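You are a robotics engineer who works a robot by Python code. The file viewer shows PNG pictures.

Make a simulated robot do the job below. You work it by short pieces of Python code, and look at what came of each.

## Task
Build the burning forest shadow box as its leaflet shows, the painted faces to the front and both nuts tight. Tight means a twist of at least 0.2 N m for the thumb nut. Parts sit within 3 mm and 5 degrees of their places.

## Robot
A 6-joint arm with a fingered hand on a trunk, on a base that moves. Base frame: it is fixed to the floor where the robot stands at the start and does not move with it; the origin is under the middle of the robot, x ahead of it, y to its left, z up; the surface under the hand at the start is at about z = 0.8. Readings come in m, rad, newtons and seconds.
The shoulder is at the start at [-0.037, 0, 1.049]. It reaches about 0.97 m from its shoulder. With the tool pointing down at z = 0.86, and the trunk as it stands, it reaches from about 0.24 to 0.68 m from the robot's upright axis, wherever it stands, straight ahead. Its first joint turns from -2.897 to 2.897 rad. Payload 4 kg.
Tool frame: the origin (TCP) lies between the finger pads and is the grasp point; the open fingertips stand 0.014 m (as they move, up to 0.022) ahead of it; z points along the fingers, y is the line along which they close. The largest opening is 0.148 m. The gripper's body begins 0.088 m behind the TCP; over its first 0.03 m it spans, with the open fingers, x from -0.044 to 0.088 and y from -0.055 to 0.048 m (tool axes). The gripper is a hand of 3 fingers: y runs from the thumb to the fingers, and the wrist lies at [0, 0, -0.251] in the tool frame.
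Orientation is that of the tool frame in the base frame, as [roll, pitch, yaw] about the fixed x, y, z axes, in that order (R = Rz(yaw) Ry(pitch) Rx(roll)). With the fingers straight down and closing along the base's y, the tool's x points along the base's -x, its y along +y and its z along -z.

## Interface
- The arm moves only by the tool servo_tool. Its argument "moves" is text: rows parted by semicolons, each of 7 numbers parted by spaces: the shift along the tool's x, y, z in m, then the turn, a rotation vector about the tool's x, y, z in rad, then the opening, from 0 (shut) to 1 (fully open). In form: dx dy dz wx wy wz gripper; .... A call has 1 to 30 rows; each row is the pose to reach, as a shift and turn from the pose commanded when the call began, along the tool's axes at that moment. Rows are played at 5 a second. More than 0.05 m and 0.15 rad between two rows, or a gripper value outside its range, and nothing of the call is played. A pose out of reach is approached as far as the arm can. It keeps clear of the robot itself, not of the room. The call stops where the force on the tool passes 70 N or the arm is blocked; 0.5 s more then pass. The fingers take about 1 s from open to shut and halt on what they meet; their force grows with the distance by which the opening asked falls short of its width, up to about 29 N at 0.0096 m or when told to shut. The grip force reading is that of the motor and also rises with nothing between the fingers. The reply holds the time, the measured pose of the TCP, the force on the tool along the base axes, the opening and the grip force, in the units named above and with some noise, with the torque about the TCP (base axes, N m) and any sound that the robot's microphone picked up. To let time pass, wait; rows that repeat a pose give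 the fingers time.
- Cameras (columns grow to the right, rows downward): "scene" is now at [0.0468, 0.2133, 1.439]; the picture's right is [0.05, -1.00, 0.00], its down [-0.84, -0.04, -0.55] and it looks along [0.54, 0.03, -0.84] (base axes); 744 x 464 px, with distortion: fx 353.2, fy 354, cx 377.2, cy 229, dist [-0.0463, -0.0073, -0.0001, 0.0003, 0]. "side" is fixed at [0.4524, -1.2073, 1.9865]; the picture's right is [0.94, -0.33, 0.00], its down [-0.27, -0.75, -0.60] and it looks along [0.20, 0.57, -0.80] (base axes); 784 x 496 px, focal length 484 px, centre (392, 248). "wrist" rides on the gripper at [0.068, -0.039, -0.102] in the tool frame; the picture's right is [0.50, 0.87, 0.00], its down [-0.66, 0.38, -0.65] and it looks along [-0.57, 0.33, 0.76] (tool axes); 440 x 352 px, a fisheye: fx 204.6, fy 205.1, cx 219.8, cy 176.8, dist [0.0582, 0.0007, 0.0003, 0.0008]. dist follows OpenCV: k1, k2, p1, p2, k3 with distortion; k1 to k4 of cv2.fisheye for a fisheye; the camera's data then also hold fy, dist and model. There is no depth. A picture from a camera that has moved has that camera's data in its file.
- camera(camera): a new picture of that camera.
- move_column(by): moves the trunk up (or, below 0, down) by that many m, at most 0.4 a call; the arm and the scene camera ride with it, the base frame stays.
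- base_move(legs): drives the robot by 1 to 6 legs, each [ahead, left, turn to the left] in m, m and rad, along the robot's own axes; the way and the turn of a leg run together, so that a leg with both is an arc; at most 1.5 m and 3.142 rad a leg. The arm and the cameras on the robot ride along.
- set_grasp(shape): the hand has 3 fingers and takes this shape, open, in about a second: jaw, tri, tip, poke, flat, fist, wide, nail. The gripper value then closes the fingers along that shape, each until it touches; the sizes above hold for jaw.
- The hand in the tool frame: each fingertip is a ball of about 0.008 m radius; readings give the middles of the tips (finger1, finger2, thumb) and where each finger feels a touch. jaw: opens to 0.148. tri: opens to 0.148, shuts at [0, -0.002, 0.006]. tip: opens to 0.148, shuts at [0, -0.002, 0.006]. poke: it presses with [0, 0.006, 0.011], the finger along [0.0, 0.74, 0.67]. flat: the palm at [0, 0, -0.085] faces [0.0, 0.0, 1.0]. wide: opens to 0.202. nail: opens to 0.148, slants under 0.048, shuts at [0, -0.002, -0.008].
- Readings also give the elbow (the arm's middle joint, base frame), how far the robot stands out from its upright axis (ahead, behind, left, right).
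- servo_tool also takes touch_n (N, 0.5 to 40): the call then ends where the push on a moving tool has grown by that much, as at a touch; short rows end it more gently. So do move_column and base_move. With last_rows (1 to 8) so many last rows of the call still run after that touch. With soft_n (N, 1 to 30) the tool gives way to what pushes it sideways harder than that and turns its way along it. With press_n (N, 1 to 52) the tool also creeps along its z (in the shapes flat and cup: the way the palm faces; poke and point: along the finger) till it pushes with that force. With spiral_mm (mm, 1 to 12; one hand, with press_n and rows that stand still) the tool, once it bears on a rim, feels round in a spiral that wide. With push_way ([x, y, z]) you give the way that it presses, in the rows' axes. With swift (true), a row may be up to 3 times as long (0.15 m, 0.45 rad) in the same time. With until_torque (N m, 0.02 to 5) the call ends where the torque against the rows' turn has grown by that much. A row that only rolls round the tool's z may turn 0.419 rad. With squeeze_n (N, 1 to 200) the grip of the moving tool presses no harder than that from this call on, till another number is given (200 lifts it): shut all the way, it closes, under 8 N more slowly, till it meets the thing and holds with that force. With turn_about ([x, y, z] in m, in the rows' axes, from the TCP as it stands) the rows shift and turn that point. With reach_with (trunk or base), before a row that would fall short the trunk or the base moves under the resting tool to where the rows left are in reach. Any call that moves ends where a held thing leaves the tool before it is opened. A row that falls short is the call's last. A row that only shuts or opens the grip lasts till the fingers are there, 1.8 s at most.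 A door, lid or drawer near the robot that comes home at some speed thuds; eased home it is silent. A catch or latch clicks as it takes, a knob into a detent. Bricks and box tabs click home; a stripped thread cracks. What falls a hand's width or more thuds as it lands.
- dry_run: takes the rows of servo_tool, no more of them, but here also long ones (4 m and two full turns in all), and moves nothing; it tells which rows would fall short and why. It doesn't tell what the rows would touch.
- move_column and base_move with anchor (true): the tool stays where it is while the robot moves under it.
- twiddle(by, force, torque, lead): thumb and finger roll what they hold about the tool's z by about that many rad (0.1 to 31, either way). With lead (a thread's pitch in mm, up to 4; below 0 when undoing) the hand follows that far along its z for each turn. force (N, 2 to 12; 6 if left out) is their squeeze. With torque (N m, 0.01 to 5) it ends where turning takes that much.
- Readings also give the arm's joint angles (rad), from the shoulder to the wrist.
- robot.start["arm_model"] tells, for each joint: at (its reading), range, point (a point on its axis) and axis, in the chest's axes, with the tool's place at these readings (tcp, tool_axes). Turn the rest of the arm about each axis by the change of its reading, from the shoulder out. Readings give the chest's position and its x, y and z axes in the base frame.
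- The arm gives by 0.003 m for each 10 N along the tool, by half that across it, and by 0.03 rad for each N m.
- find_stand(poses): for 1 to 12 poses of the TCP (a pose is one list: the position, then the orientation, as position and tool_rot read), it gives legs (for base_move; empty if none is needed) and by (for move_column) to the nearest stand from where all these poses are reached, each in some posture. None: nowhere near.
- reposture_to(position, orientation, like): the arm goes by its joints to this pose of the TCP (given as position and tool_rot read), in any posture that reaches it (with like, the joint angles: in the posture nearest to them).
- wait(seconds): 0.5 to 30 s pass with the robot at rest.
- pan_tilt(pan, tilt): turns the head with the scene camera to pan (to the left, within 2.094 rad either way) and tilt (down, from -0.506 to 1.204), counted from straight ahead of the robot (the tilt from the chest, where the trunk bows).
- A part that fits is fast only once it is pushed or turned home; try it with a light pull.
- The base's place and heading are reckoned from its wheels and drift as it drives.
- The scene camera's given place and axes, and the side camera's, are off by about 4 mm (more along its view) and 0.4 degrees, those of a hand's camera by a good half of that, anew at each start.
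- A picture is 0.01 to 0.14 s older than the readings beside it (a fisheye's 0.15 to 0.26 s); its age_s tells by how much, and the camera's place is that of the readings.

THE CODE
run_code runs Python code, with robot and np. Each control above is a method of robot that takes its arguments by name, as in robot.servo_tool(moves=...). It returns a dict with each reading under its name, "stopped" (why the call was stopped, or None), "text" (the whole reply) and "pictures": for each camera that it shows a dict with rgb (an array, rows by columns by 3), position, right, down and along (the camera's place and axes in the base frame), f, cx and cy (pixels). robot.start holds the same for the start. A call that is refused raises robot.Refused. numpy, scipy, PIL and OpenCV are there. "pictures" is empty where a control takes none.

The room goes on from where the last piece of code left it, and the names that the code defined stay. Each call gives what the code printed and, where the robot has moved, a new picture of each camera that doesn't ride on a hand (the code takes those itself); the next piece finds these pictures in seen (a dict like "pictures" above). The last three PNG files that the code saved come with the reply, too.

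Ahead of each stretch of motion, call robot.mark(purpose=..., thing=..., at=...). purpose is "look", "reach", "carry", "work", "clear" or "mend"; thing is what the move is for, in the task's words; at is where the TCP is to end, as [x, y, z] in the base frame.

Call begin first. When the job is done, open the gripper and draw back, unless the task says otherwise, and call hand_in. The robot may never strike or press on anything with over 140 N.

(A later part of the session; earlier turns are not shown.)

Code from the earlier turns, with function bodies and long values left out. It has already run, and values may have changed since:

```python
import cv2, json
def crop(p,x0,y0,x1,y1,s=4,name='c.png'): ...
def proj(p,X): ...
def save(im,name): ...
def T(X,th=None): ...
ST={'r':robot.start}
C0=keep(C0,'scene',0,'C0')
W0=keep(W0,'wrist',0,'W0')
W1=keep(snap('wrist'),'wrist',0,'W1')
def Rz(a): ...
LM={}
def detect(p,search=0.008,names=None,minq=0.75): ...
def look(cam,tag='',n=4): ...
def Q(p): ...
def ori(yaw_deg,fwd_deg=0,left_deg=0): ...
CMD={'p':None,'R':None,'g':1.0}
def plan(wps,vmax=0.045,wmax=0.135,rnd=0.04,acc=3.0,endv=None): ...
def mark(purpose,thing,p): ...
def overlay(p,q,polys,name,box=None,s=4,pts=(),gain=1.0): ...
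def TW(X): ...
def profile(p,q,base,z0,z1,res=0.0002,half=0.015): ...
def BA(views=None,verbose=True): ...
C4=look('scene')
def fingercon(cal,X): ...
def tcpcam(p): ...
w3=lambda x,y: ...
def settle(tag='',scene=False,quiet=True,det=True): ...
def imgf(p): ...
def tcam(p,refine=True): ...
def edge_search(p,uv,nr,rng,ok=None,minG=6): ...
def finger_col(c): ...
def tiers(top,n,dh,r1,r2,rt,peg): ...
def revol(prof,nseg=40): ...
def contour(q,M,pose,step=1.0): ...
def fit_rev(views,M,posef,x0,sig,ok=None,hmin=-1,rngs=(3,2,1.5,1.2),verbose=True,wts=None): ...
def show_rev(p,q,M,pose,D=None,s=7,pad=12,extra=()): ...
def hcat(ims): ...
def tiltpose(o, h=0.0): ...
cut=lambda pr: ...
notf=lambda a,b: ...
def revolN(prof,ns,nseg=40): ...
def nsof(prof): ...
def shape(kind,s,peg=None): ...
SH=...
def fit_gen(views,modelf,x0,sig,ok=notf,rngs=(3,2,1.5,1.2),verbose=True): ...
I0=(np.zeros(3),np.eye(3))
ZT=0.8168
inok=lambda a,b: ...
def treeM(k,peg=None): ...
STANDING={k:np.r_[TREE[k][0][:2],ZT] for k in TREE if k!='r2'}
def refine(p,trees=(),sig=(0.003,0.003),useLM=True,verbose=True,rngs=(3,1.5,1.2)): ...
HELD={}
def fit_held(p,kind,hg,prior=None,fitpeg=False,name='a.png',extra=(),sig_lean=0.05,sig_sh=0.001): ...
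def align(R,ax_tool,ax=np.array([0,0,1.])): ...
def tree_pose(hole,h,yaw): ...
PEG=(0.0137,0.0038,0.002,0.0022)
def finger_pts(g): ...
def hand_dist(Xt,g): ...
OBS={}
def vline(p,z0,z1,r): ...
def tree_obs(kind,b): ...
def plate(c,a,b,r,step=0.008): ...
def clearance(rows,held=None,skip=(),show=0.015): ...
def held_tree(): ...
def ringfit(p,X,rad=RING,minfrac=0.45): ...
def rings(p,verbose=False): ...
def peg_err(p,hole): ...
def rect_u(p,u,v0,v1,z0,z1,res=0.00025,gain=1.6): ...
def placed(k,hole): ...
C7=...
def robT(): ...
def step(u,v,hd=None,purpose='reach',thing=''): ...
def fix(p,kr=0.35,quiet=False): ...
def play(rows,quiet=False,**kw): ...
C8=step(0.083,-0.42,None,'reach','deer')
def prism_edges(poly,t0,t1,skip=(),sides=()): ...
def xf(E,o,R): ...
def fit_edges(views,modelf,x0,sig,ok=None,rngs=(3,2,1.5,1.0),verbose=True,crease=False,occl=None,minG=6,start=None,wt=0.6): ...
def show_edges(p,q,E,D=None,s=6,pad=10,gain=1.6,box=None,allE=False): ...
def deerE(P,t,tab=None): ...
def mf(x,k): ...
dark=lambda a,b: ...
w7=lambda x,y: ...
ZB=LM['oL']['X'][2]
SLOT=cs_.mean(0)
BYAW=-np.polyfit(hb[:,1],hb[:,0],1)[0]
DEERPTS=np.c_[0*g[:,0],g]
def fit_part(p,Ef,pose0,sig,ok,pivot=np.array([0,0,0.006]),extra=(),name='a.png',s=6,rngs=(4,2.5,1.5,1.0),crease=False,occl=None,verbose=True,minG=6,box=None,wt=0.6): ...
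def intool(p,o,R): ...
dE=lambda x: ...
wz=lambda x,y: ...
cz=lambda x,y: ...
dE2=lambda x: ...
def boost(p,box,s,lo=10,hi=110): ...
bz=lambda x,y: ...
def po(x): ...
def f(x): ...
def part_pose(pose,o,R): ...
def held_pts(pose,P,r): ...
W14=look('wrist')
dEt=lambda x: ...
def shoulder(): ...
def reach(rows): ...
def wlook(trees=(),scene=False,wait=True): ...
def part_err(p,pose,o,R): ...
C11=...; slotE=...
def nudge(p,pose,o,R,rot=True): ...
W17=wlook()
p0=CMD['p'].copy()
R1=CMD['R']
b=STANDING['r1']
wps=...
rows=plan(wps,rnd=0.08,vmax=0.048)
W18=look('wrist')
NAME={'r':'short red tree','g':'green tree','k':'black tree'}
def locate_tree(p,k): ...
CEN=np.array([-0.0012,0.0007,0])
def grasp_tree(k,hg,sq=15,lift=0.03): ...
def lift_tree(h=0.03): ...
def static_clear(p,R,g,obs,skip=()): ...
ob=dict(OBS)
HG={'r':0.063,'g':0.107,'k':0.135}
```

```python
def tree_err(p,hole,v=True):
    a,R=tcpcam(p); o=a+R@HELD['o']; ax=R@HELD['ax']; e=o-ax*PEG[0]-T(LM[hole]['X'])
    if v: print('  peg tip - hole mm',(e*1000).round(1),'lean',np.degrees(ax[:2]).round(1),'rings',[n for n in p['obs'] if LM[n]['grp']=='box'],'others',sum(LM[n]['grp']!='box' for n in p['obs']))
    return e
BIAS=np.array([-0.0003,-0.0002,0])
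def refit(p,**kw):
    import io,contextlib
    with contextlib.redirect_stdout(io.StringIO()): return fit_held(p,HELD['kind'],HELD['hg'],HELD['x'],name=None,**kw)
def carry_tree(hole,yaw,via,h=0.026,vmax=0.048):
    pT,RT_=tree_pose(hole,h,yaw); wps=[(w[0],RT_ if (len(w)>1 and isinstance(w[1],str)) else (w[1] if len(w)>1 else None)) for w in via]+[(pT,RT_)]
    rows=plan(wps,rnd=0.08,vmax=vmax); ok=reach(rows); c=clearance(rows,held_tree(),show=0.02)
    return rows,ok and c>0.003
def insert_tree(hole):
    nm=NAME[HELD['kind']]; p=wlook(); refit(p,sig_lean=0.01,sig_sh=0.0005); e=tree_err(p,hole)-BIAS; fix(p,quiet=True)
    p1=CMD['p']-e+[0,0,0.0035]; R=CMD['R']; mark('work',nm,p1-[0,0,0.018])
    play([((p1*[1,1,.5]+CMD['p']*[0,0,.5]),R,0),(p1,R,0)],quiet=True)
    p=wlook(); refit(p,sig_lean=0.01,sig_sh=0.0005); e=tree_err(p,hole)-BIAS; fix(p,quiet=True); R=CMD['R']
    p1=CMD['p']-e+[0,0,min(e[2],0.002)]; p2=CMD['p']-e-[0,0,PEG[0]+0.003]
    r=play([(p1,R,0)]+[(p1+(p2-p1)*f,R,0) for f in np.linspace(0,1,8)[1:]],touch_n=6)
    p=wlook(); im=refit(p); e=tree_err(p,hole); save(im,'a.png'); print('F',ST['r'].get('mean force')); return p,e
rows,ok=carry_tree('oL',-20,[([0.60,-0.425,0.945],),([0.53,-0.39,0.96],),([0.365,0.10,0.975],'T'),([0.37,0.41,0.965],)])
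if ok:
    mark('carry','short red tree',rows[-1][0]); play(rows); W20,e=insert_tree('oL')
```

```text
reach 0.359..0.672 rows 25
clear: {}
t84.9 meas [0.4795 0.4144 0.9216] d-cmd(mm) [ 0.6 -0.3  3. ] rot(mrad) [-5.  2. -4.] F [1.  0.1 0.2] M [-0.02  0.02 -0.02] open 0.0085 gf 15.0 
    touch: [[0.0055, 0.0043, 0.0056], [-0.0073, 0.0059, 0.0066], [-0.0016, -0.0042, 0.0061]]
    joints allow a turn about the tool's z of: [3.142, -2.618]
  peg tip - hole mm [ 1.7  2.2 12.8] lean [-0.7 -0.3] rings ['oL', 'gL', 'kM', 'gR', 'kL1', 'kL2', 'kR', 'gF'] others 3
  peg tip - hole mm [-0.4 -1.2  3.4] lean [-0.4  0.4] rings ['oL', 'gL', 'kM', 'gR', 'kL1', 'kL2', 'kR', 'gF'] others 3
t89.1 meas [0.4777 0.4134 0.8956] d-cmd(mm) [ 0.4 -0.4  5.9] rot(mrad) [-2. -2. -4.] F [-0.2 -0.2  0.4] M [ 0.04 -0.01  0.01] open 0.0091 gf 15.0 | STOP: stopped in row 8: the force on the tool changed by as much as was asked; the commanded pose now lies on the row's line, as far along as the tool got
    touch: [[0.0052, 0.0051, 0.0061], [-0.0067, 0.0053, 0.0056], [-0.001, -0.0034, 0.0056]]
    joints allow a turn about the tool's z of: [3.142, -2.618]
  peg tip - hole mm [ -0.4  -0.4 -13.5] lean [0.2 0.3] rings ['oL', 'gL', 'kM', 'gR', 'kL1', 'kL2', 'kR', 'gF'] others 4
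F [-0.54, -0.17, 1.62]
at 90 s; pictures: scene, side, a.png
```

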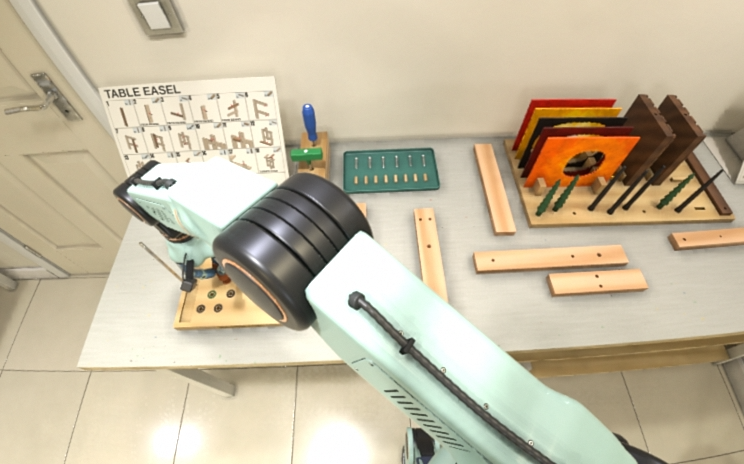

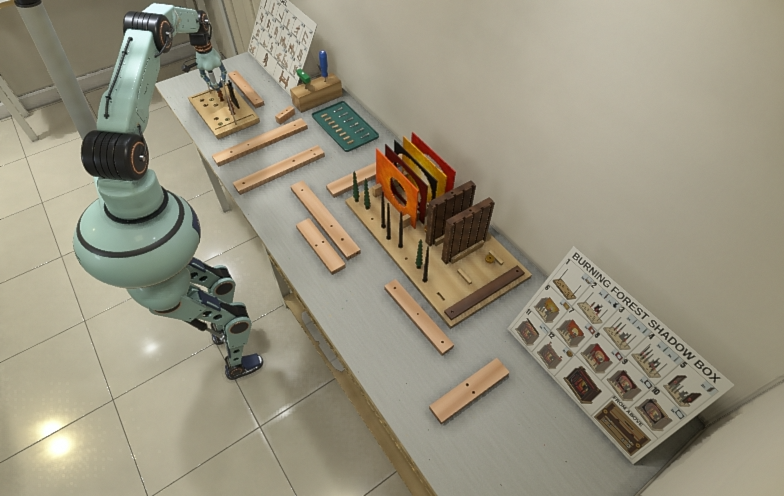

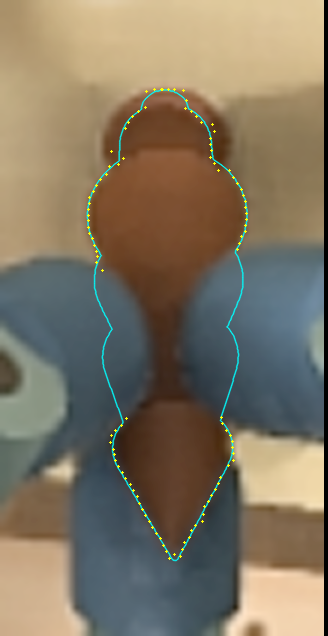

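```python
def rodM(x):
    pr=np.array([(0.02,x[3]),(x[2]-ZB,x[3]),(x[2]-ZB+1e-5,0.0005)]); return revolN(pr,[150,1],24)+[x[0],x[1],ZB]
ims=[]; ROD={}
for nm,x0,vs in[('R',[0.467,0.2535,1.028,0.0025],[W0,W1,C0,C4,C8,C7]),('L',[0.465,0.4935,1.028,0.0025],[W14,C0,C4,C8,C11,W1])]:
    for c in vs:
        if 'dp' not in c: detect(c,0.005); refine(c,verbose=False)
    V=[(p,tcam(p),0) for p in vs]; x,D=fit_gen(V,lambda x,k:rodM(x),x0,[.002,.002,.003,.0005],notf); print(nm,x); ROD[nm]=x
    for i in(0,3):
        uv=proj(V[i][1],[x[0],x[1],x[2]]).astype(int); c,_,_=contour(V[i][1],rodM(x),I0,0.3); b=(max(uv[0]-20,0),uv[1]-20,uv[0]+20,uv[1]+20)
        im=overlay(V[i][0],V[i][1],[],None,b,8); cv2.polylines(im,[(((c-b[:2]+.5)*8-.5)*16).astype(np.int32)],True,(0,255,255),1,cv2.LINE_AA,4); ims.append(im)
save(hcat(ims),'a.png')
```

```text
fit n [97, 66, 123, 90, 110, 87] med px 0.14 sd [0.1 0.1 0.4 0. ]
R [0.4671 0.2544 1.0239 0.0027]
fit n [281, 124, 120, 119, 103, 50] med px 0.13 sd [0.1 0.1 0.2 0. ]
L [0.4657 0.4948 1.0233 0.0029]
at 90 s; pictures: a.png
```

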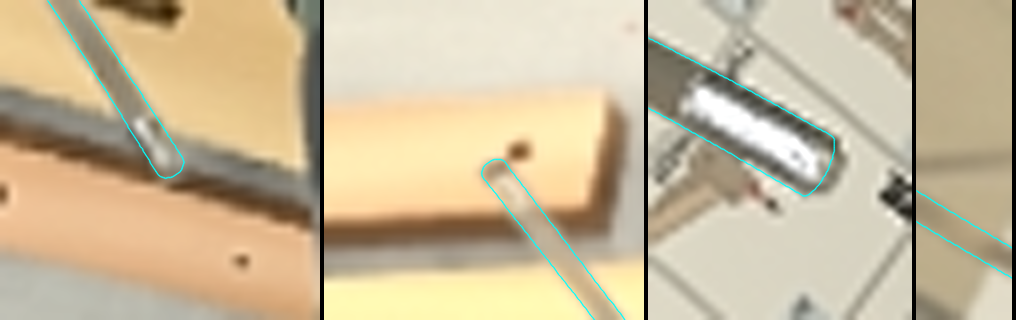

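```python
OBS['rodR']=vline(ROD['R'],0.82,1.025,0.003); OBS['rodL']=vline(ROD['L'],0.82,1.025,0.003)
def release_tree(p,hole,g=0.16):
    fix(p,quiet=True); ST['gmin']=0; mark('clear',NAME[HELD['kind']],CMD['p']+[0,0,0.05])
    play([(CMD['p']+[0,0,0.0005],CMD['R'],g)],quiet=True); placed(ST['k'],hole); return CMD['p'].copy()
HG={'r':0.063,'g':0.1125,'k':0.135}
def fetch_rows(k,yaw,via):
    b=STANDING[k]; top=ZT+shape(k[0],SH[k[0]])[-1,0]
    wps=list(via)+[([b[0]-0.06,b[1]+0.02,top+0.04],ori(yaw),0.16),([b[0],b[1],top+0.024],ori(yaw),0.16)]
    rows=plan(wps,rnd=0.08,vmax=0.048); ok=reach(rows); c=clearance(rows,show=0.02); return rows,ok and c>0.003
p0=release_tree(W20,'oL')
rows,ok=fetch_rows('g1',-45,[(p0+[0,0,0.06],),([0.37,0.40,0.985],),([0.365,0.12,0.99],ori(-35))])
if ok:
    mark('reach','green tree',rows[-1][0]); play(rows); grasp_tree('g1',HG['g']); W21=lift_tree()
```

```text
reach 0.385..0.671 rows 24
clear: {'oL': ('-0', 'f2', '1/24'), 'g1': ('13', 'f2', '23/24')}
at 91 s; pictures: scene, side
```

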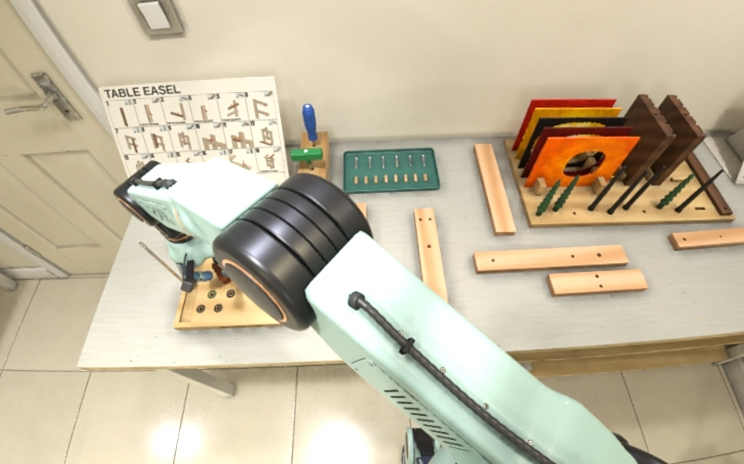

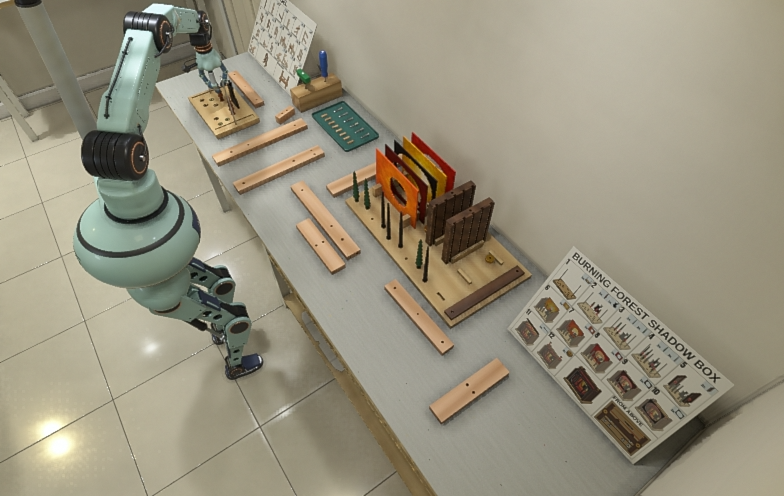

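```python
def release_tree(p,hole,g=0.19):
    fix(p,quiet=True); ST['gmin']=0; mark('clear',NAME[HELD['kind']],CMD['p']+[0,0,0.05])
    c=np.r_[T(LM[hole]['X'])[:2],CMD['p'][2]+0.0005]
    play([(CMD['p']+[0,0,0.0005],CMD['R'],g)],quiet=True); placed(ST['k'],hole); return c
c=np.r_[T(LM['oL']['X'])[:2],CMD['p'][2]]
rows,ok=fetch_rows('g1',-45,[(c+[0,0,0.004],None,0.2),(c+[0,0,0.06],),([0.37,0.40,0.985],),([0.365,0.12,0.99],ori(-35))])
if clearance(rows[1:],skip=['oL'])>0.003:
    mark('reach','green tree',rows[-1][0]); play(rows); grasp_tree('g1',HG['g']); W21=lift_tree()
```

```text
reach 0.385..0.676 rows 24
clear: {'oL': ('8', 'th', '1/24'), 'g1': ('13', 'f2', '23/24')}
clear: {'g1': ('13', 'f2', '22/23')}
t96.0 meas [ 0.6317 -0.3325  0.9797] d-cmd(mm) [-0.8 -0.4  4.4] rot(mrad) [0. 3. 0.] F [-0.9 -0.9 -0.5] M [-0.03 -0.01 -0.04] open 0.0245 gf 0.2 
    joints allow a turn about the tool's z of: [4.189, -1.745]
g1 offset mm [0.2 0.1] n 129 med 0.22
cam-cmd [-0.9  0.4  1.3] [-0.7  3.2  3.8] tcp [ 0.6316 -0.3317  0.9766]
clear: {}
g1 offset mm [0.1 0. ] n 191 med 0.21
cam-cmd [ 0.2 -0.6 -2. ] [0.1 1.  2.8] tcp [ 0.6316 -0.3322  0.9333]
t99.7 meas [ 0.6309 -0.3325  0.9359] d-cmd(mm) [-0.4 -0.8  0.6] rot(mrad) [-1. -0. -2.] F [-0.1  0.2  0.5] M [-0.01  0.02  0.03] open 0.0094 gf 15.3 
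    touch: [[0.005, 0.004, 0.0054], [-0.0055, 0.0041, 0.0041], [-0.0008, -0.0045, 0.005]]
    joints allow a turn about the tool's z of: [4.189, -1.745]
t101.0 meas [ 0.6306 -0.3313  0.967 ] d-cmd(mm) [-0.7  0.3  1.7] rot(mrad) [-1. -0. -2.] F [-0.2  0.2 -0.1] M [-0.01  0.02  0.01] open 0.0095 gf 14.5 
    touch: [[0.0042, 0.0027, 0.0049], [-0.0065, 0.0042, 0.0054], [0.0003, -0.004, 0.0053]]
    joints allow a turn about the tool's z of: [4.189, -1.745]
fit n [146] med px 0.16 sd [0.4 0.2 0.5 2.  3. ]
held: shift [-2.   2.2 -3.2] lean deg [1.13 0.12] shoulder [-0.0018  0.      0.1153] []
cam-cmd [ 0.4  0.9 -0.2] [-1.5  0.9  1.4] tcp [ 0.6316 -0.3308  0.9651]
at 102 s; pictures: scene, side, a.png
```

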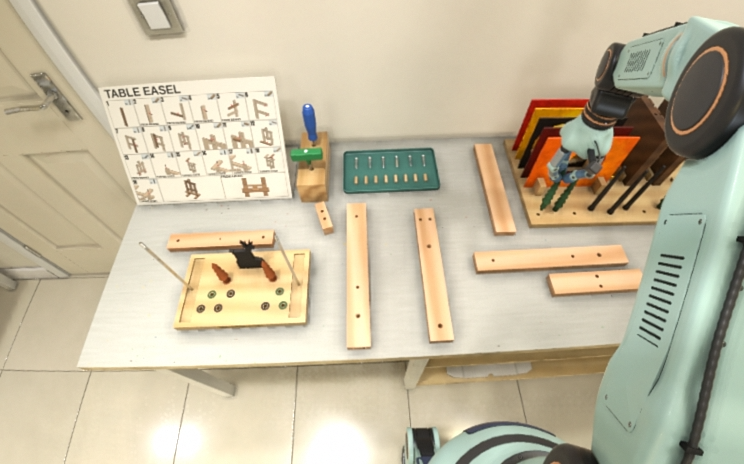

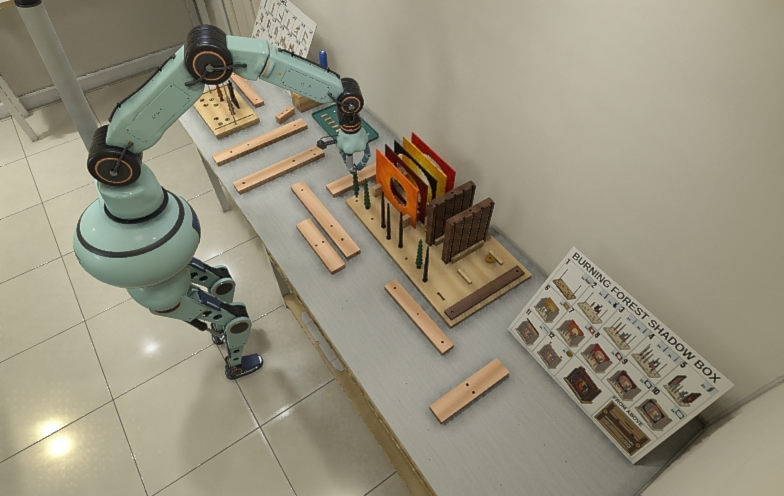

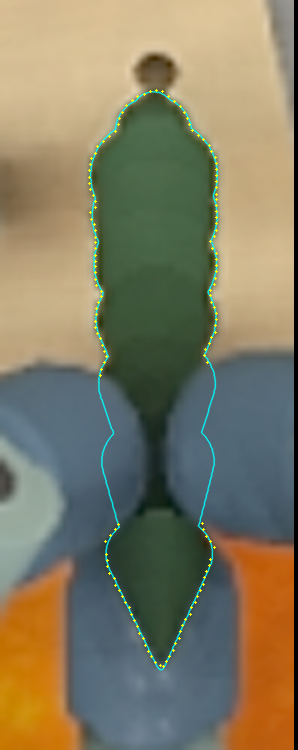

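```python
rows,ok=carry_tree('gL',-20,[([0.60,-0.325,0.985],),([0.52,-0.28,0.995],),([0.36,0.10,1.0],'T'),([0.365,0.43,0.995],)])
print(static_clear(*tree_pose('gL',-0.001,-20),0.19,OBS))
if ok:
    mark('carry','green tree',rows[-1][0]); play(rows); W22,e=insert_tree('gL')
```

```text
reach 0.368..0.679 rows 23
clear: {}
(np.float64(0.00631128722982223), 'rodL', 'palm')
t106.7 meas [0.4468 0.4412 0.9688] d-cmd(mm) [-0.  -1.5  2.9] rot(mrad) [-1. -4. -9.] F [ 0.9 -0.9  0.5] M [ 0.02 -0.01  0.02] open 0.0096 gf 14.7 
    touch: [[0.0051, 0.0034, 0.005], [-0.0073, 0.0043, 0.0056], [0.0004, -0.0045, 0.0049]]
    joints allow a turn about the tool's z of: [3.142, -2.793]
  peg tip - hole mm [-0.1 -0.3 13.6] lean [ 0.1 -0.6] rings ['gL', 'kM', 'gR', 'kL1', 'kL2', 'kR', 'gF'] others 4
  peg tip - hole mm [0.7 0.5 3.8] lean [ 0.2 -0.7] rings ['gL', 'kM', 'gR', 'kL1', 'kL2', 'kR', 'gF'] others 4
t110.9 meas [0.448  0.4414 0.9447] d-cmd(mm) [1.4 0.7 8.2] rot(mrad) [-0. -4. -6.] F [ 0.2 -0.5  1.5] M [-0.04  0.    0.01] open 0.0092 gf 14.4 | STOP: stopped in row 8: the force on the tool changed by as much as was asked; the commanded pose now lies on the row's line, as far along as the tool got
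    touch: [[0.005, 0.0043, 0.0051], [-0.0071, 0.0035, 0.0049], [0.0003, -0.0046, 0.0042]]
    joints allow a turn about the tool's z of: [3.142, -2.793]
  peg tip - hole mm [  0.2   0.3 -11.6] lean [-0.  -0.7] rings ['gL', 'kM', 'gR', 'kL1', 'kL2', 'kR', 'gF'] others 4
F [-0.15, 0.03, 1.33]
at 111 s; pictures: scene, side, a.png
```

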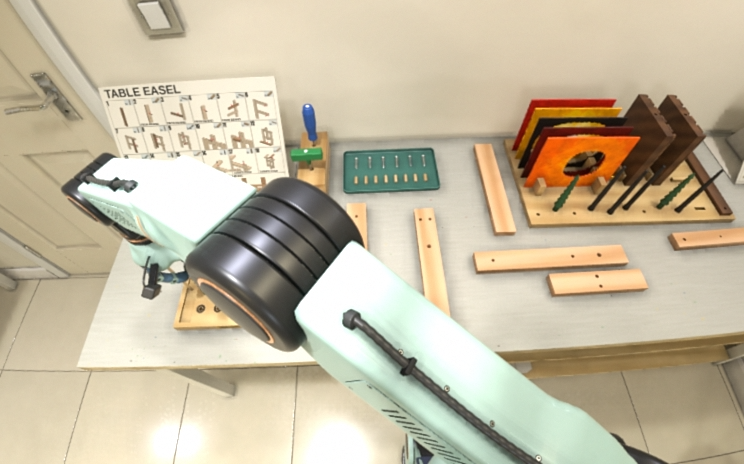

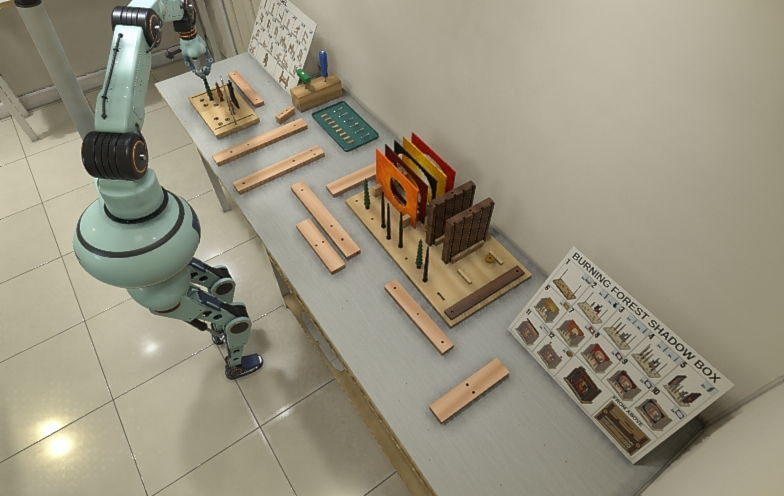

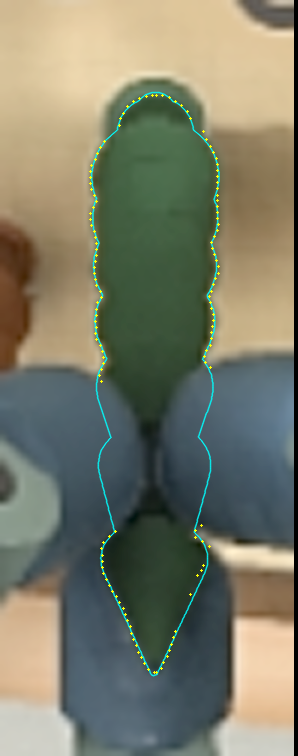

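```python
PLACED={'oR':'r','oL':'r'}
def check_placed(views,holes):
    for h in holes:
        M=treeM(PLACED[h]); pf=tiltpose(T(LM[h]['X']))
        def mf(x,k):
            o,R=pf(np.r_[0,0,x]); return M@R.T+o
        x,D=fit_gen([(p,tcam(p),0) for p in views],mf,np.zeros(3),[.003,.03,.03],notf,verbose=False,rngs=(2,1.5,1.0)); print(h,'height mm %.1f'%(x[0]*1000),'lean',np.degrees(x[1:]).round(1),[len(d[1]) for d in D],end=' | ')
    print()
c=release_tree(W22,'gL'); PLACED['gL']='g'
Wr=wlook(wait=False)
rows,ok=fetch_rows('k1',-75,[(c+[0,0,0.004],),(c+[0,0,0.055],),([0.365,0.42,1.02],),([0.365,0.12,1.02],ori(-45))])
if ok:
    mark('reach','black tree',rows[-1][0]); play(rows); grasp_tree('k1',HG['k']); W23=lift_tree()
    C12=look('scene'); detect(C12,0.005); refine(C12,verbose=False); S3=look('side',n=8); detect(S3,0.005); refine(S3,verbose=False); check_placed([C12,S3],PLACED); check_placed([C12,W22],['gL']); crop(C12,160,220,320,340,6,'b.png')
```

```text
reach 0.384..0.684 rows 26
clear: {'rodL': ('15', 'palm', '1/26'), 'gL': ('7', 'th', '1/26'), 'k1': ('12', 'f2', '25/26')}
t118.2 meas [ 0.6432 -0.4711  1.0003] d-cmd(mm) [0.6 2.4 0.6] rot(mrad) [ 5. -0.  0.] F [ 0.4  0.1 -0.7] M [ 0.03 -0.01 -0.01] open 0.024 gf 0.0 
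    joints allow a turn about the tool's z of: [3.84, -2.094]
k1 offset mm [-0.3  0.3] n 151 med 0.15
cam-cmd [ 2.1  3.5 -0.9] [ 4.2  0.3 -0.3] tcp [ 0.6446 -0.47    0.9987]
clear: {}
k1 offset mm [-0.   0.1] n 205 med 0.18
cam-cmd [-0.  -1.3 -0.8] [ 1.6 -1.4  0.6] tcp [ 0.6413 -0.4735  0.957 ]
t122.3 meas [ 0.6404 -0.4749  0.9595] d-cmd(mm) [-1.1 -2.5  2.5] rot(mrad) [ 3. -2. -0.] F [ 0.4  0.3 -0.5] M [ 0.04 -0.   -0.06] open 0.0037 gf 15.0 
    touch: [[0.0037, 0.002, 0.0054], [-0.0032, 0.0018, 0.0061], [0.0004, -0.0031, 0.0056]]
    joints allow a turn about the tool's z of: [3.84, -2.094]
t123.7 meas [ 0.6399 -0.4734  0.9891] d-cmd(mm) [-1.6 -1.   2.1] rot(mrad) [ 3. -2. -0.] F [0.9 0.3 0.8] M [0.02 0.03 0.02] open 0.0041 gf 15.4 
    touch: [[0.0043, 0.0027, 0.0045], [-0.0035, 0.0021, 0.0062], [-0.0002, -0.0038, 0.0052]]
    joints allow a turn about the tool's z of: [3.84, -2.094]
fit n [164] med px 0.17 sd [0.5 0.3 0.6 1.9 2.9]
held: shift [-0.1  0.9 -0.7] lean deg [ 0.19 -0.81] shoulder [-0.002   0.0005  0.1395] []
cam-cmd [-0.2 -0.3  0.1] [-0.2 -0.  -1.1] tcp [ 0.6414 -0.4728  0.9871]
oR height mm -2.4 lean [-0.4  0.4] [51, 16] | oL height mm -1.6 lean [0.4 0.2] [54, 8] | gL height mm -2.3 lean [-1.   1.2] [88, 34] | 
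gL height mm 2.4 lean [ 0.6 -0.1] [80, 105] |
at 124 s; pictures: scene, side, a.png, b.png
```

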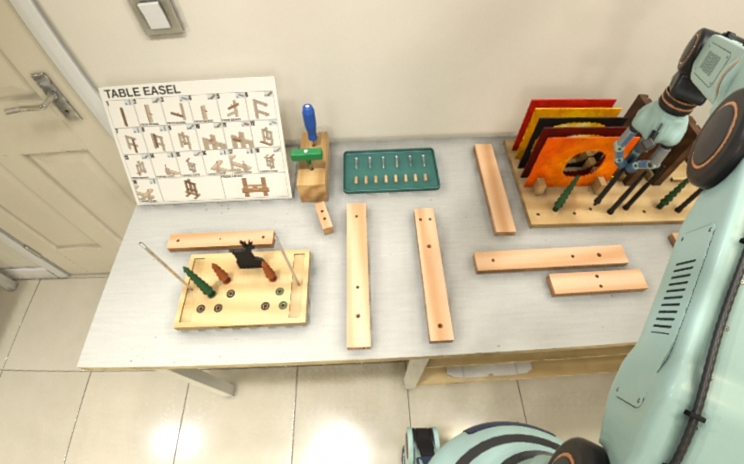

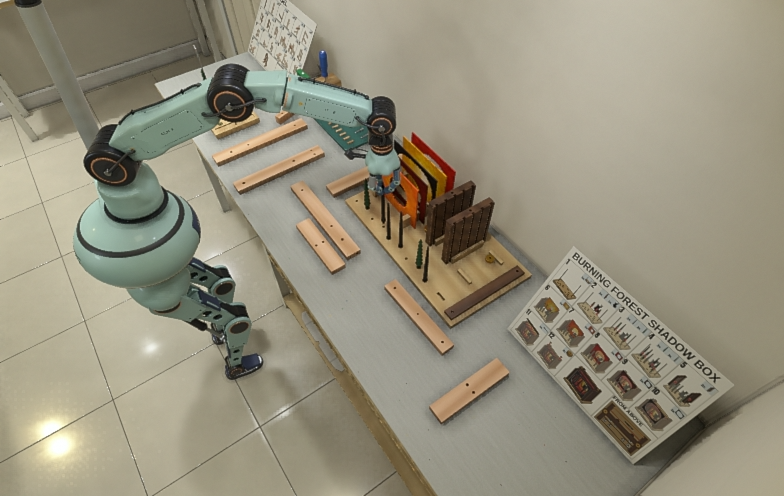

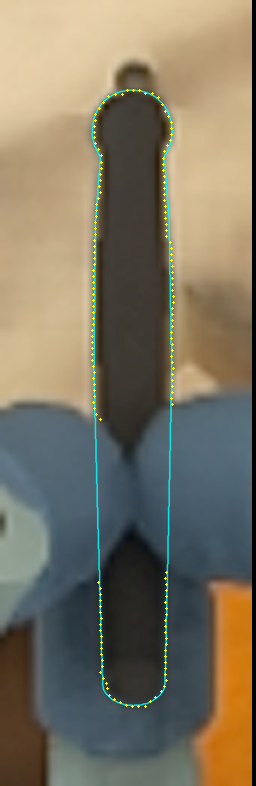

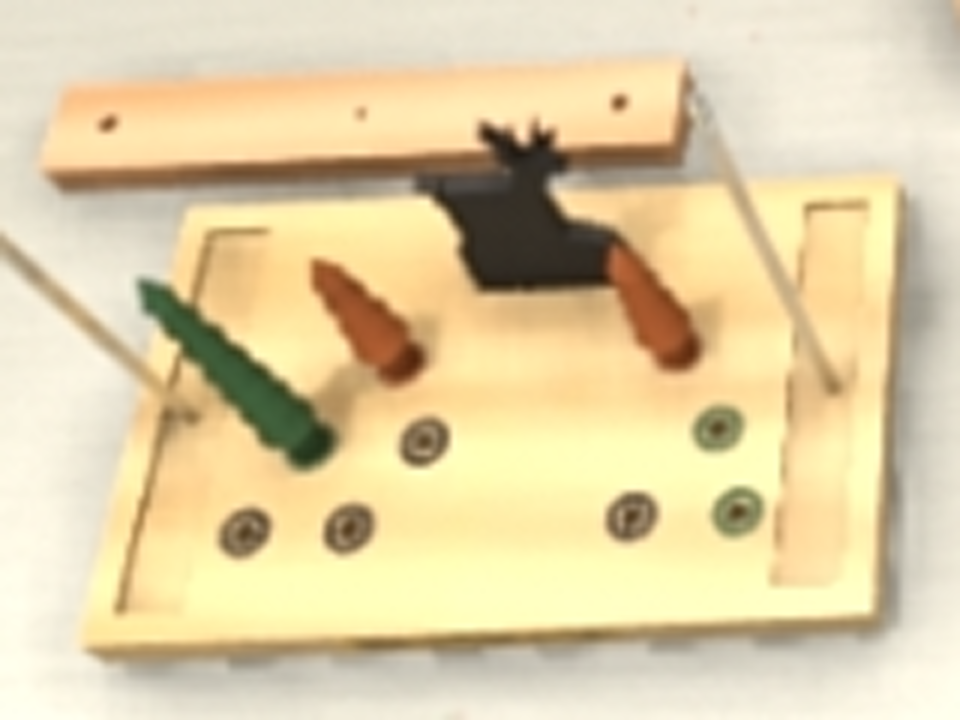

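```python
rows,ok=carry_tree('kM',-10,[([0.60,-0.465,1.005],),([0.52,-0.40,1.015],),([0.36,0.10,1.02],'T'),([0.365,0.39,1.015],)])
if ok:
    mark('carry','black tree',rows[-1][0]); play(rows); W24,e=insert_tree('kM'); check_placed([W24,C12],['gL','oL','oR']); overlay(W24,Q(W24),[],'b.png',None,2,[l['X'] for l in LM.values()],1.2);
```

```text
reach 0.369..0.671 rows 25
clear: {'oL': ('17', 'held', '25/25')}
t129.6 meas [0.4495 0.3999 0.992 ] d-cmd(mm) [-0.1 -1.3  1.9] rot(mrad) [-4.  3. -3.] F [-0.4 -0.3 -0.7] M [ 0.01 -0.01  0.  ] open 0.0041 gf 14.9 
    touch: [[0.0039, 0.0012, 0.0048], [-0.0037, 0.0025, 0.005], [-0.0005, -0.0038, 0.0052]]
    joints allow a turn about the tool's z of: [3.316, -2.443]
  peg tip - hole mm [-1.8 -2.2 12.5] lean [0.2 0.1] rings ['kM', 'gR', 'kL1', 'kL2', 'kR', 'gF'] others 4
  peg tip - hole mm [-0.6  0.2  3.7] lean [0.2 0.1] rings ['kM', 'gR', 'kL1', 'kL2', 'kR', 'gF'] others 4
t133.0 meas [0.4503 0.4015 0.9655] d-cmd(mm) [0.5 0.1 4.7] rot(mrad) [-3. -1. -5.] F [0.  0.1 5. ] M [-0.03 -0.01  0.  ] open 0.0041 gf 15.4 
    touch: [[0.0043, 0.0022, 0.0046], [-0.003, 0.002, 0.0045], [0.0001, -0.0027, 0.005]]
    joints allow a turn about the tool's z of: [3.316, -2.443]
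  peg tip - hole mm [ -1.4  -1.3 -13.3] lean [0.8 0.3] rings ['kM', 'gR', 'kL1', 'kL2', 'kR', 'gF'] others 5
F [-0.41, -0.31, 4.27]
gL height mm 1.2 lean [0.1 0.2] [93, 84] | oL height mm 1.3 lean [ 2. -1.] [42, 51] | oR height mm -0.7 lean [ 0.2 -0.3] [96, 51] |
at 134 s; pictures: scene, side, a.png, b.png
```

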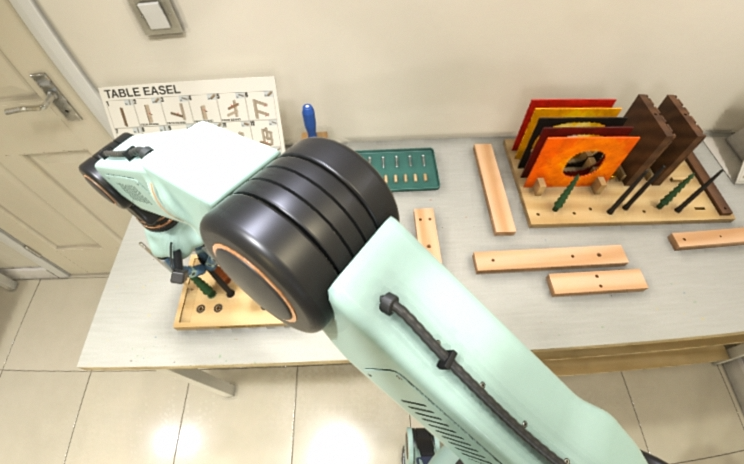

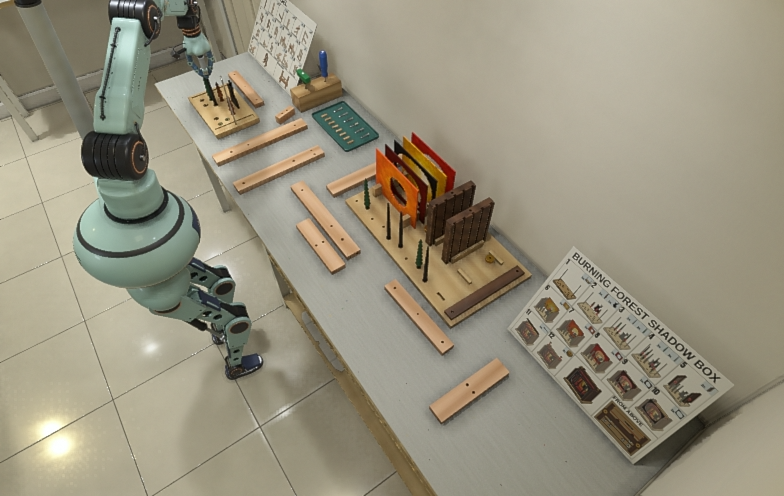

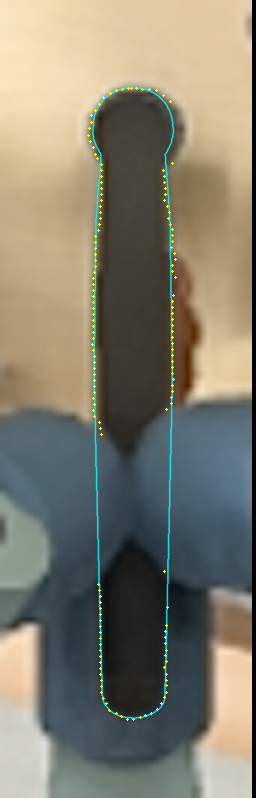

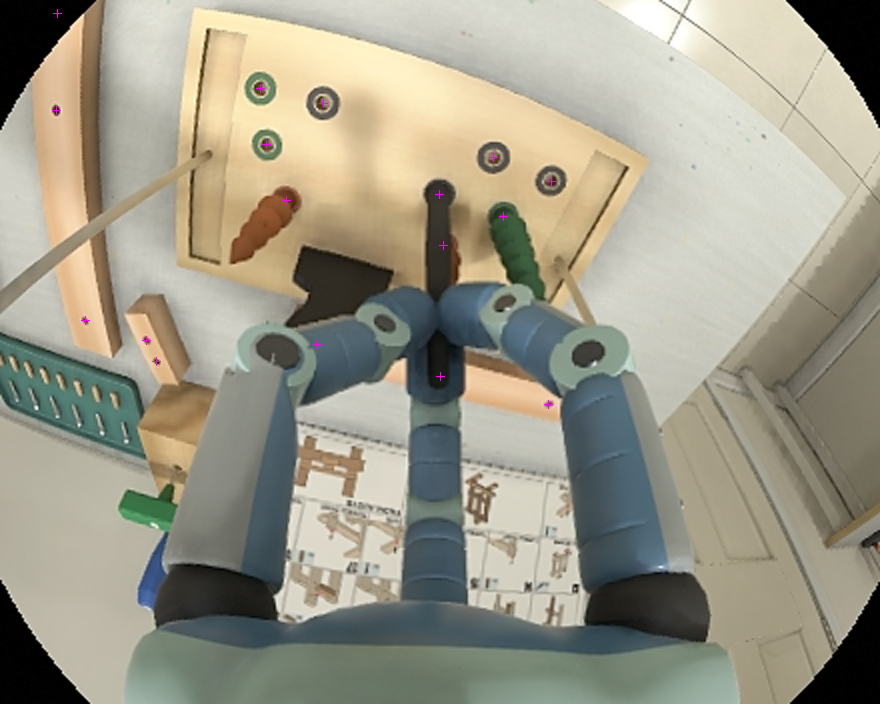

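```python
c=release_tree(W24,'kM'); PLACED['kM']='k'
rows,ok=fetch_rows('g2',-40,[(c+[0,0,0.004],),(c+[0,0,0.06],),([0.365,0.385,1.03],),([0.365,0.12,1.02],ori(-30))])
if ok:
    mark('reach','green tree',rows[-1][0]); play(rows); grasp_tree('g2',0.1145); W25=lift_tree()
    rows,ok=carry_tree('gR',-38,[([0.60,-0.37,0.985],),([0.52,-0.32,0.995],),([0.365,0.10,1.0],'T'),([0.37,0.305,0.995],)])
    print(ok,static_clear(*tree_pose('gR',0,-38),0.19,OBS))
```

```text
reach 0.390..0.658 rows 24
clear: {'kM': ('9', 'f1', '1/24'), 'g2': ('13', 'f2', '23/24')}
t140.3 meas [ 0.6436 -0.3781  0.9716] d-cmd(mm) [-0.4  1.3 -3.7] rot(mrad) [1. 3. 0.] F [ 0.1  0.6 -0.5] M [ 0.01 -0.03  0.  ] open 0.0234 gf 0.1 
    joints allow a turn about the tool's z of: [4.189, -1.571]
g2 offset mm [-0.1  0. ] n 134 med 0.22
cam-cmd [ 0.9  1.2 -4.9] [-0.   1.7  2.2] tcp [ 0.6449 -0.3781  0.9704]
clear: {}
g2 offset mm [-0.2  0. ] n 185 med 0.14
cam-cmd [ 1.2  0.9 -0.5] [-0.4 -0.5  1.6] tcp [ 0.6437 -0.3782  0.9368]
t144.2 meas [ 0.6394 -0.3818  0.9388] d-cmd(mm) [-3.  -2.7  2. ] rot(mrad) [ 1. -1. -3.] F [-0.3  0.1 -0.5] M [ 0.02  0.01 -0.01] open 0.0076 gf 15.4 
    touch: [[0.0052, 0.003, 0.0061], [-0.0053, 0.0024, 0.0059], [-0.0005, -0.0051, 0.0058]]
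    joints allow a turn about the tool's z of: [4.189, -1.571]
t145.5 meas [ 0.641 -0.38   0.97 ] d-cmd(mm) [-1.5 -0.9  3.2] rot(mrad) [ 1. -1. -3.] F [ 1.  -0.2  0. ] M [ 0.02  0.04 -0.02] open 0.0077 gf 15.4 
    touch: [[0.0065, 0.0027, 0.0061], [-0.0059, 0.0029, 0.006], [-0.0005, -0.0049, 0.0062]]
    joints allow a turn about the tool's z of: [4.189, -1.571]
fit n [146] med px 0.14 sd [0.4 0.3 0.6 2.  3.1]
held: shift [-1.3  2.  -2. ] lean deg [ 0.26 -0.42] shoulder [-0.0022  0.0015  0.118 ] []
cam-cmd [-1.6 -0.   0.5] [-0.8  0.6  0.7] tcp [ 0.6409 -0.3791  0.9673]
reach 0.372..0.624 rows 21
clear: {'oR': ('15', 'held', '21/21')}
True (np.float64(0.00130226401513778), 'rodR', 'palm')
at 146 s; pictures: scene, side, a.png
```

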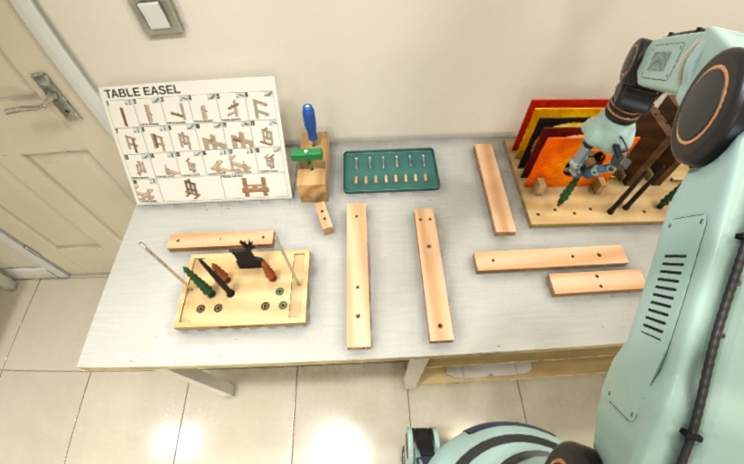

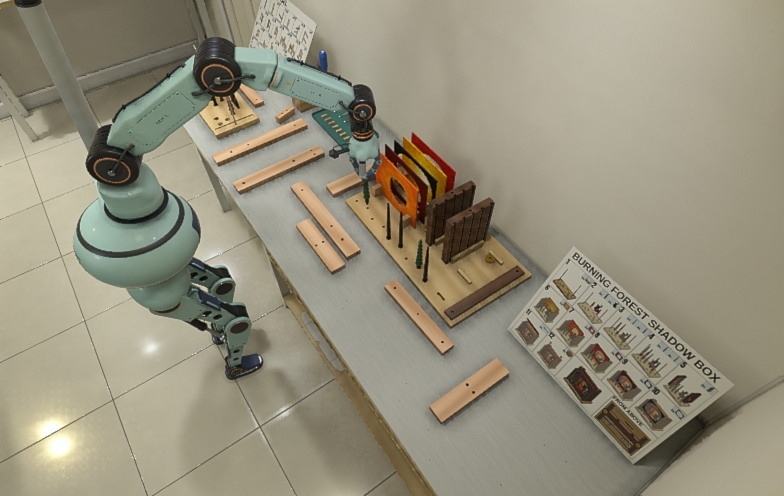

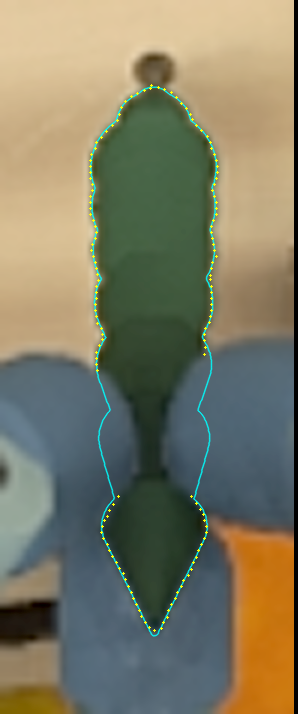

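```python
mark('carry','green tree',rows[-1][0]); play(rows); W26,e=insert_tree('gR')
```

```text
t150.6 meas [0.4487 0.293  0.9713] d-cmd(mm) [ 0.3 -0.4  2.6] rot(mrad) [1. 4. 1.] F [ 0.1  0.3 -0.4] M [-0.03 -0.06 -0.01] open 0.0076 gf 15.0 
    touch: [[0.0057, 0.003, 0.0048], [-0.0052, 0.0032, 0.0059], [-0.0004, -0.0055, 0.0049]]
    joints allow a turn about the tool's z of: [2.967, -2.967]
  peg tip - hole mm [-1.1  0.9 13.4] lean [ 0.6 -0.1] rings ['gR', 'kL1', 'kL2', 'kR', 'gF'] others 9
  peg tip - hole mm [ 0.2 -1.8  3.6] lean [ 0.6 -0.1] rings ['gR', 'kL1', 'kL2', 'kR', 'gF'] others 8
t154.7 meas [0.4506 0.2936 0.9438] d-cmd(mm) [1.5 0.7 4.5] rot(mrad) [ 2. -0. -0.] F [-0.2  0.5  1.8] M [ 0.01  0.02 -0.02] open 0.0084 gf 15.2 | STOP: stopped in row 8: the force on the tool changed by as much as was asked; the commanded pose now lies on the row's line, as far along as the tool got
    touch: [[0.0051, 0.004, 0.0047], [-0.0054, 0.0032, 0.0056], [0.0002, -0.0054, 0.0053]]
    joints allow a turn about the tool's z of: [2.967, -2.967]
  peg tip - hole mm [  0.4   0.5 -13.1] lean [0.5 0.2] rings ['gR', 'kL1', 'kL2', 'kR', 'gF'] others 7
F [-0.07, -0.03, 1.15]
at 155 s; pictures: scene, side, a.png
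```

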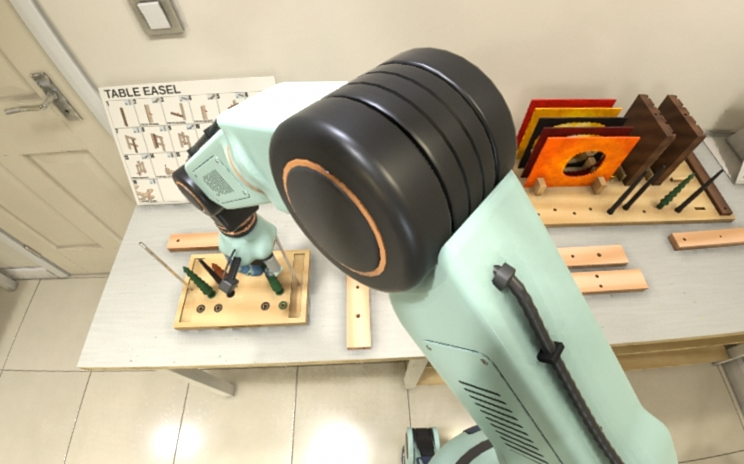

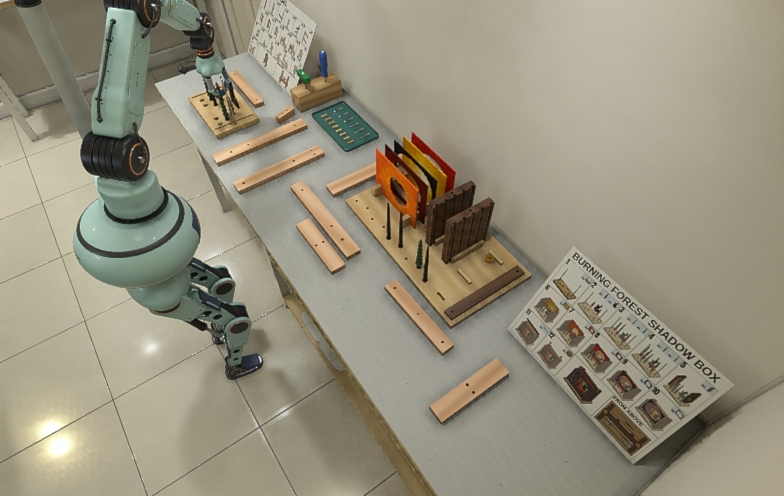

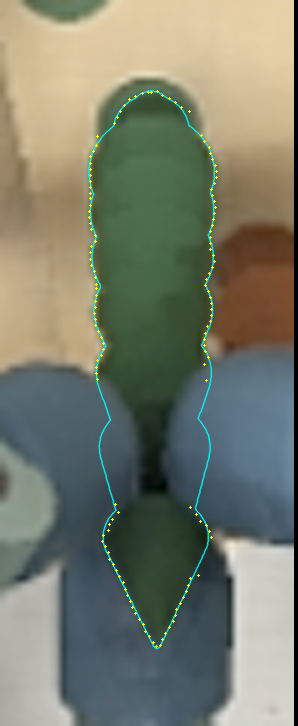

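```python
c=release_tree(W26,'gR'); PLACED['gR']='g'
rows,ok=fetch_rows('k2',-45,[(c+[0,0,0.004],),(c+[0,0,0.06],),([0.37,0.295,1.015],),([0.37,0.08,1.02],ori(-40))])
if ok:
    mark('reach','black tree',rows[-1][0]); play(rows); grasp_tree('k2',0.140); W27=lift_tree()
    for y in(-30,-90): print(y,static_clear(*tree_pose('kL1',0,y),0.19,OBS))
    rows,ok=carry_tree('kL1',-30,[([0.59,-0.51,1.01],),([0.51,-0.42,1.015],),([0.35,0.10,1.02],'T'),([0.345,0.445,1.015],)]); print(ok)
```

```text
reach 0.374..0.698 rows 24
clear: {'rodR': ('6', 'palm', '1/24'), 'gR': ('6', 'f2', '1/24'), 'k2': ('11', 'f2', '23/24')}
t161.5 meas [ 0.6259 -0.5218  1.001 ] d-cmd(mm) [-3.5 -2.   1.3] rot(mrad) [ 2.  3. -3.] F [-0.1 -0.1 -0.1] M [-0.03  0.05 -0.01] open 0.0249 gf 0.2 
    joints allow a turn about the tool's z of: [4.363, -1.571]
k2 offset mm [ 0.1 -0. ] n 150 med 0.16
cam-cmd [-2.1 -1.2  0.6] [ 3.8  2.7 -0.9] tcp [ 0.6272 -0.521   1.0002]
clear: {}
k2 offset mm [ 0.1 -0. ] n 206 med 0.21
cam-cmd [ 0.2 -0.6 -0. ] [3.1 0.5 0.1] tcp [ 0.6283 -0.52    0.9628]
t165.8 meas [ 0.6272 -0.5202  0.9626] d-cmd(mm) [-0.9 -0.7 -0.2] rot(mrad) [-1. -1. -2.] F [ 0.8 -1.5  0. ] M [ 0.02 -0.01 -0.03] open 0.0033 gf 15.2 
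    touch: [[0.0046, 0.0017, 0.005], [-0.0023, 0.0027, 0.0054], [-0.0006, -0.0032, 0.0048]]
    joints allow a turn about the tool's z of: [4.363, -1.571]
t167.1 meas [ 0.6255 -0.5205  0.9935] d-cmd(mm) [-2.6 -1.   0.7] rot(mrad) [-1. -1. -2.] F [-0.6 -0.6  0.1] M [0.03 0.01 0.01] open 0.0033 gf 14.6 
    touch: [[0.0039, 0.0016, 0.006], [-0.0032, 0.0018, 0.006], [0.0003, -0.0028, 0.0054]]
    joints allow a turn about the tool's z of: [4.363, -1.571]
fit n [154] med px 0.16 sd [0.5 0.3 0.6 1.9 3. ]
held: shift [-1.3  1.5 -1.3] lean deg [ 1.03 -0.48] shoulder [-0.0025 -0.001   0.1447] []
cam-cmd [-0.4 -0.5 -1.2] [ 0.4  0.4 -1.1] tcp [ 0.6277 -0.5199  0.9916]
-30 (np.float64(0.011053521225238906), 'gL', 'f2')
-90 (np.float64(0.013064772812048337), 'rodL', 'f1')
reach 0.356..0.686 rows 26
clear: {'gL': ('18', 'held', '26/26')}
True
at 168 s; pictures: scene, side, a.png
```

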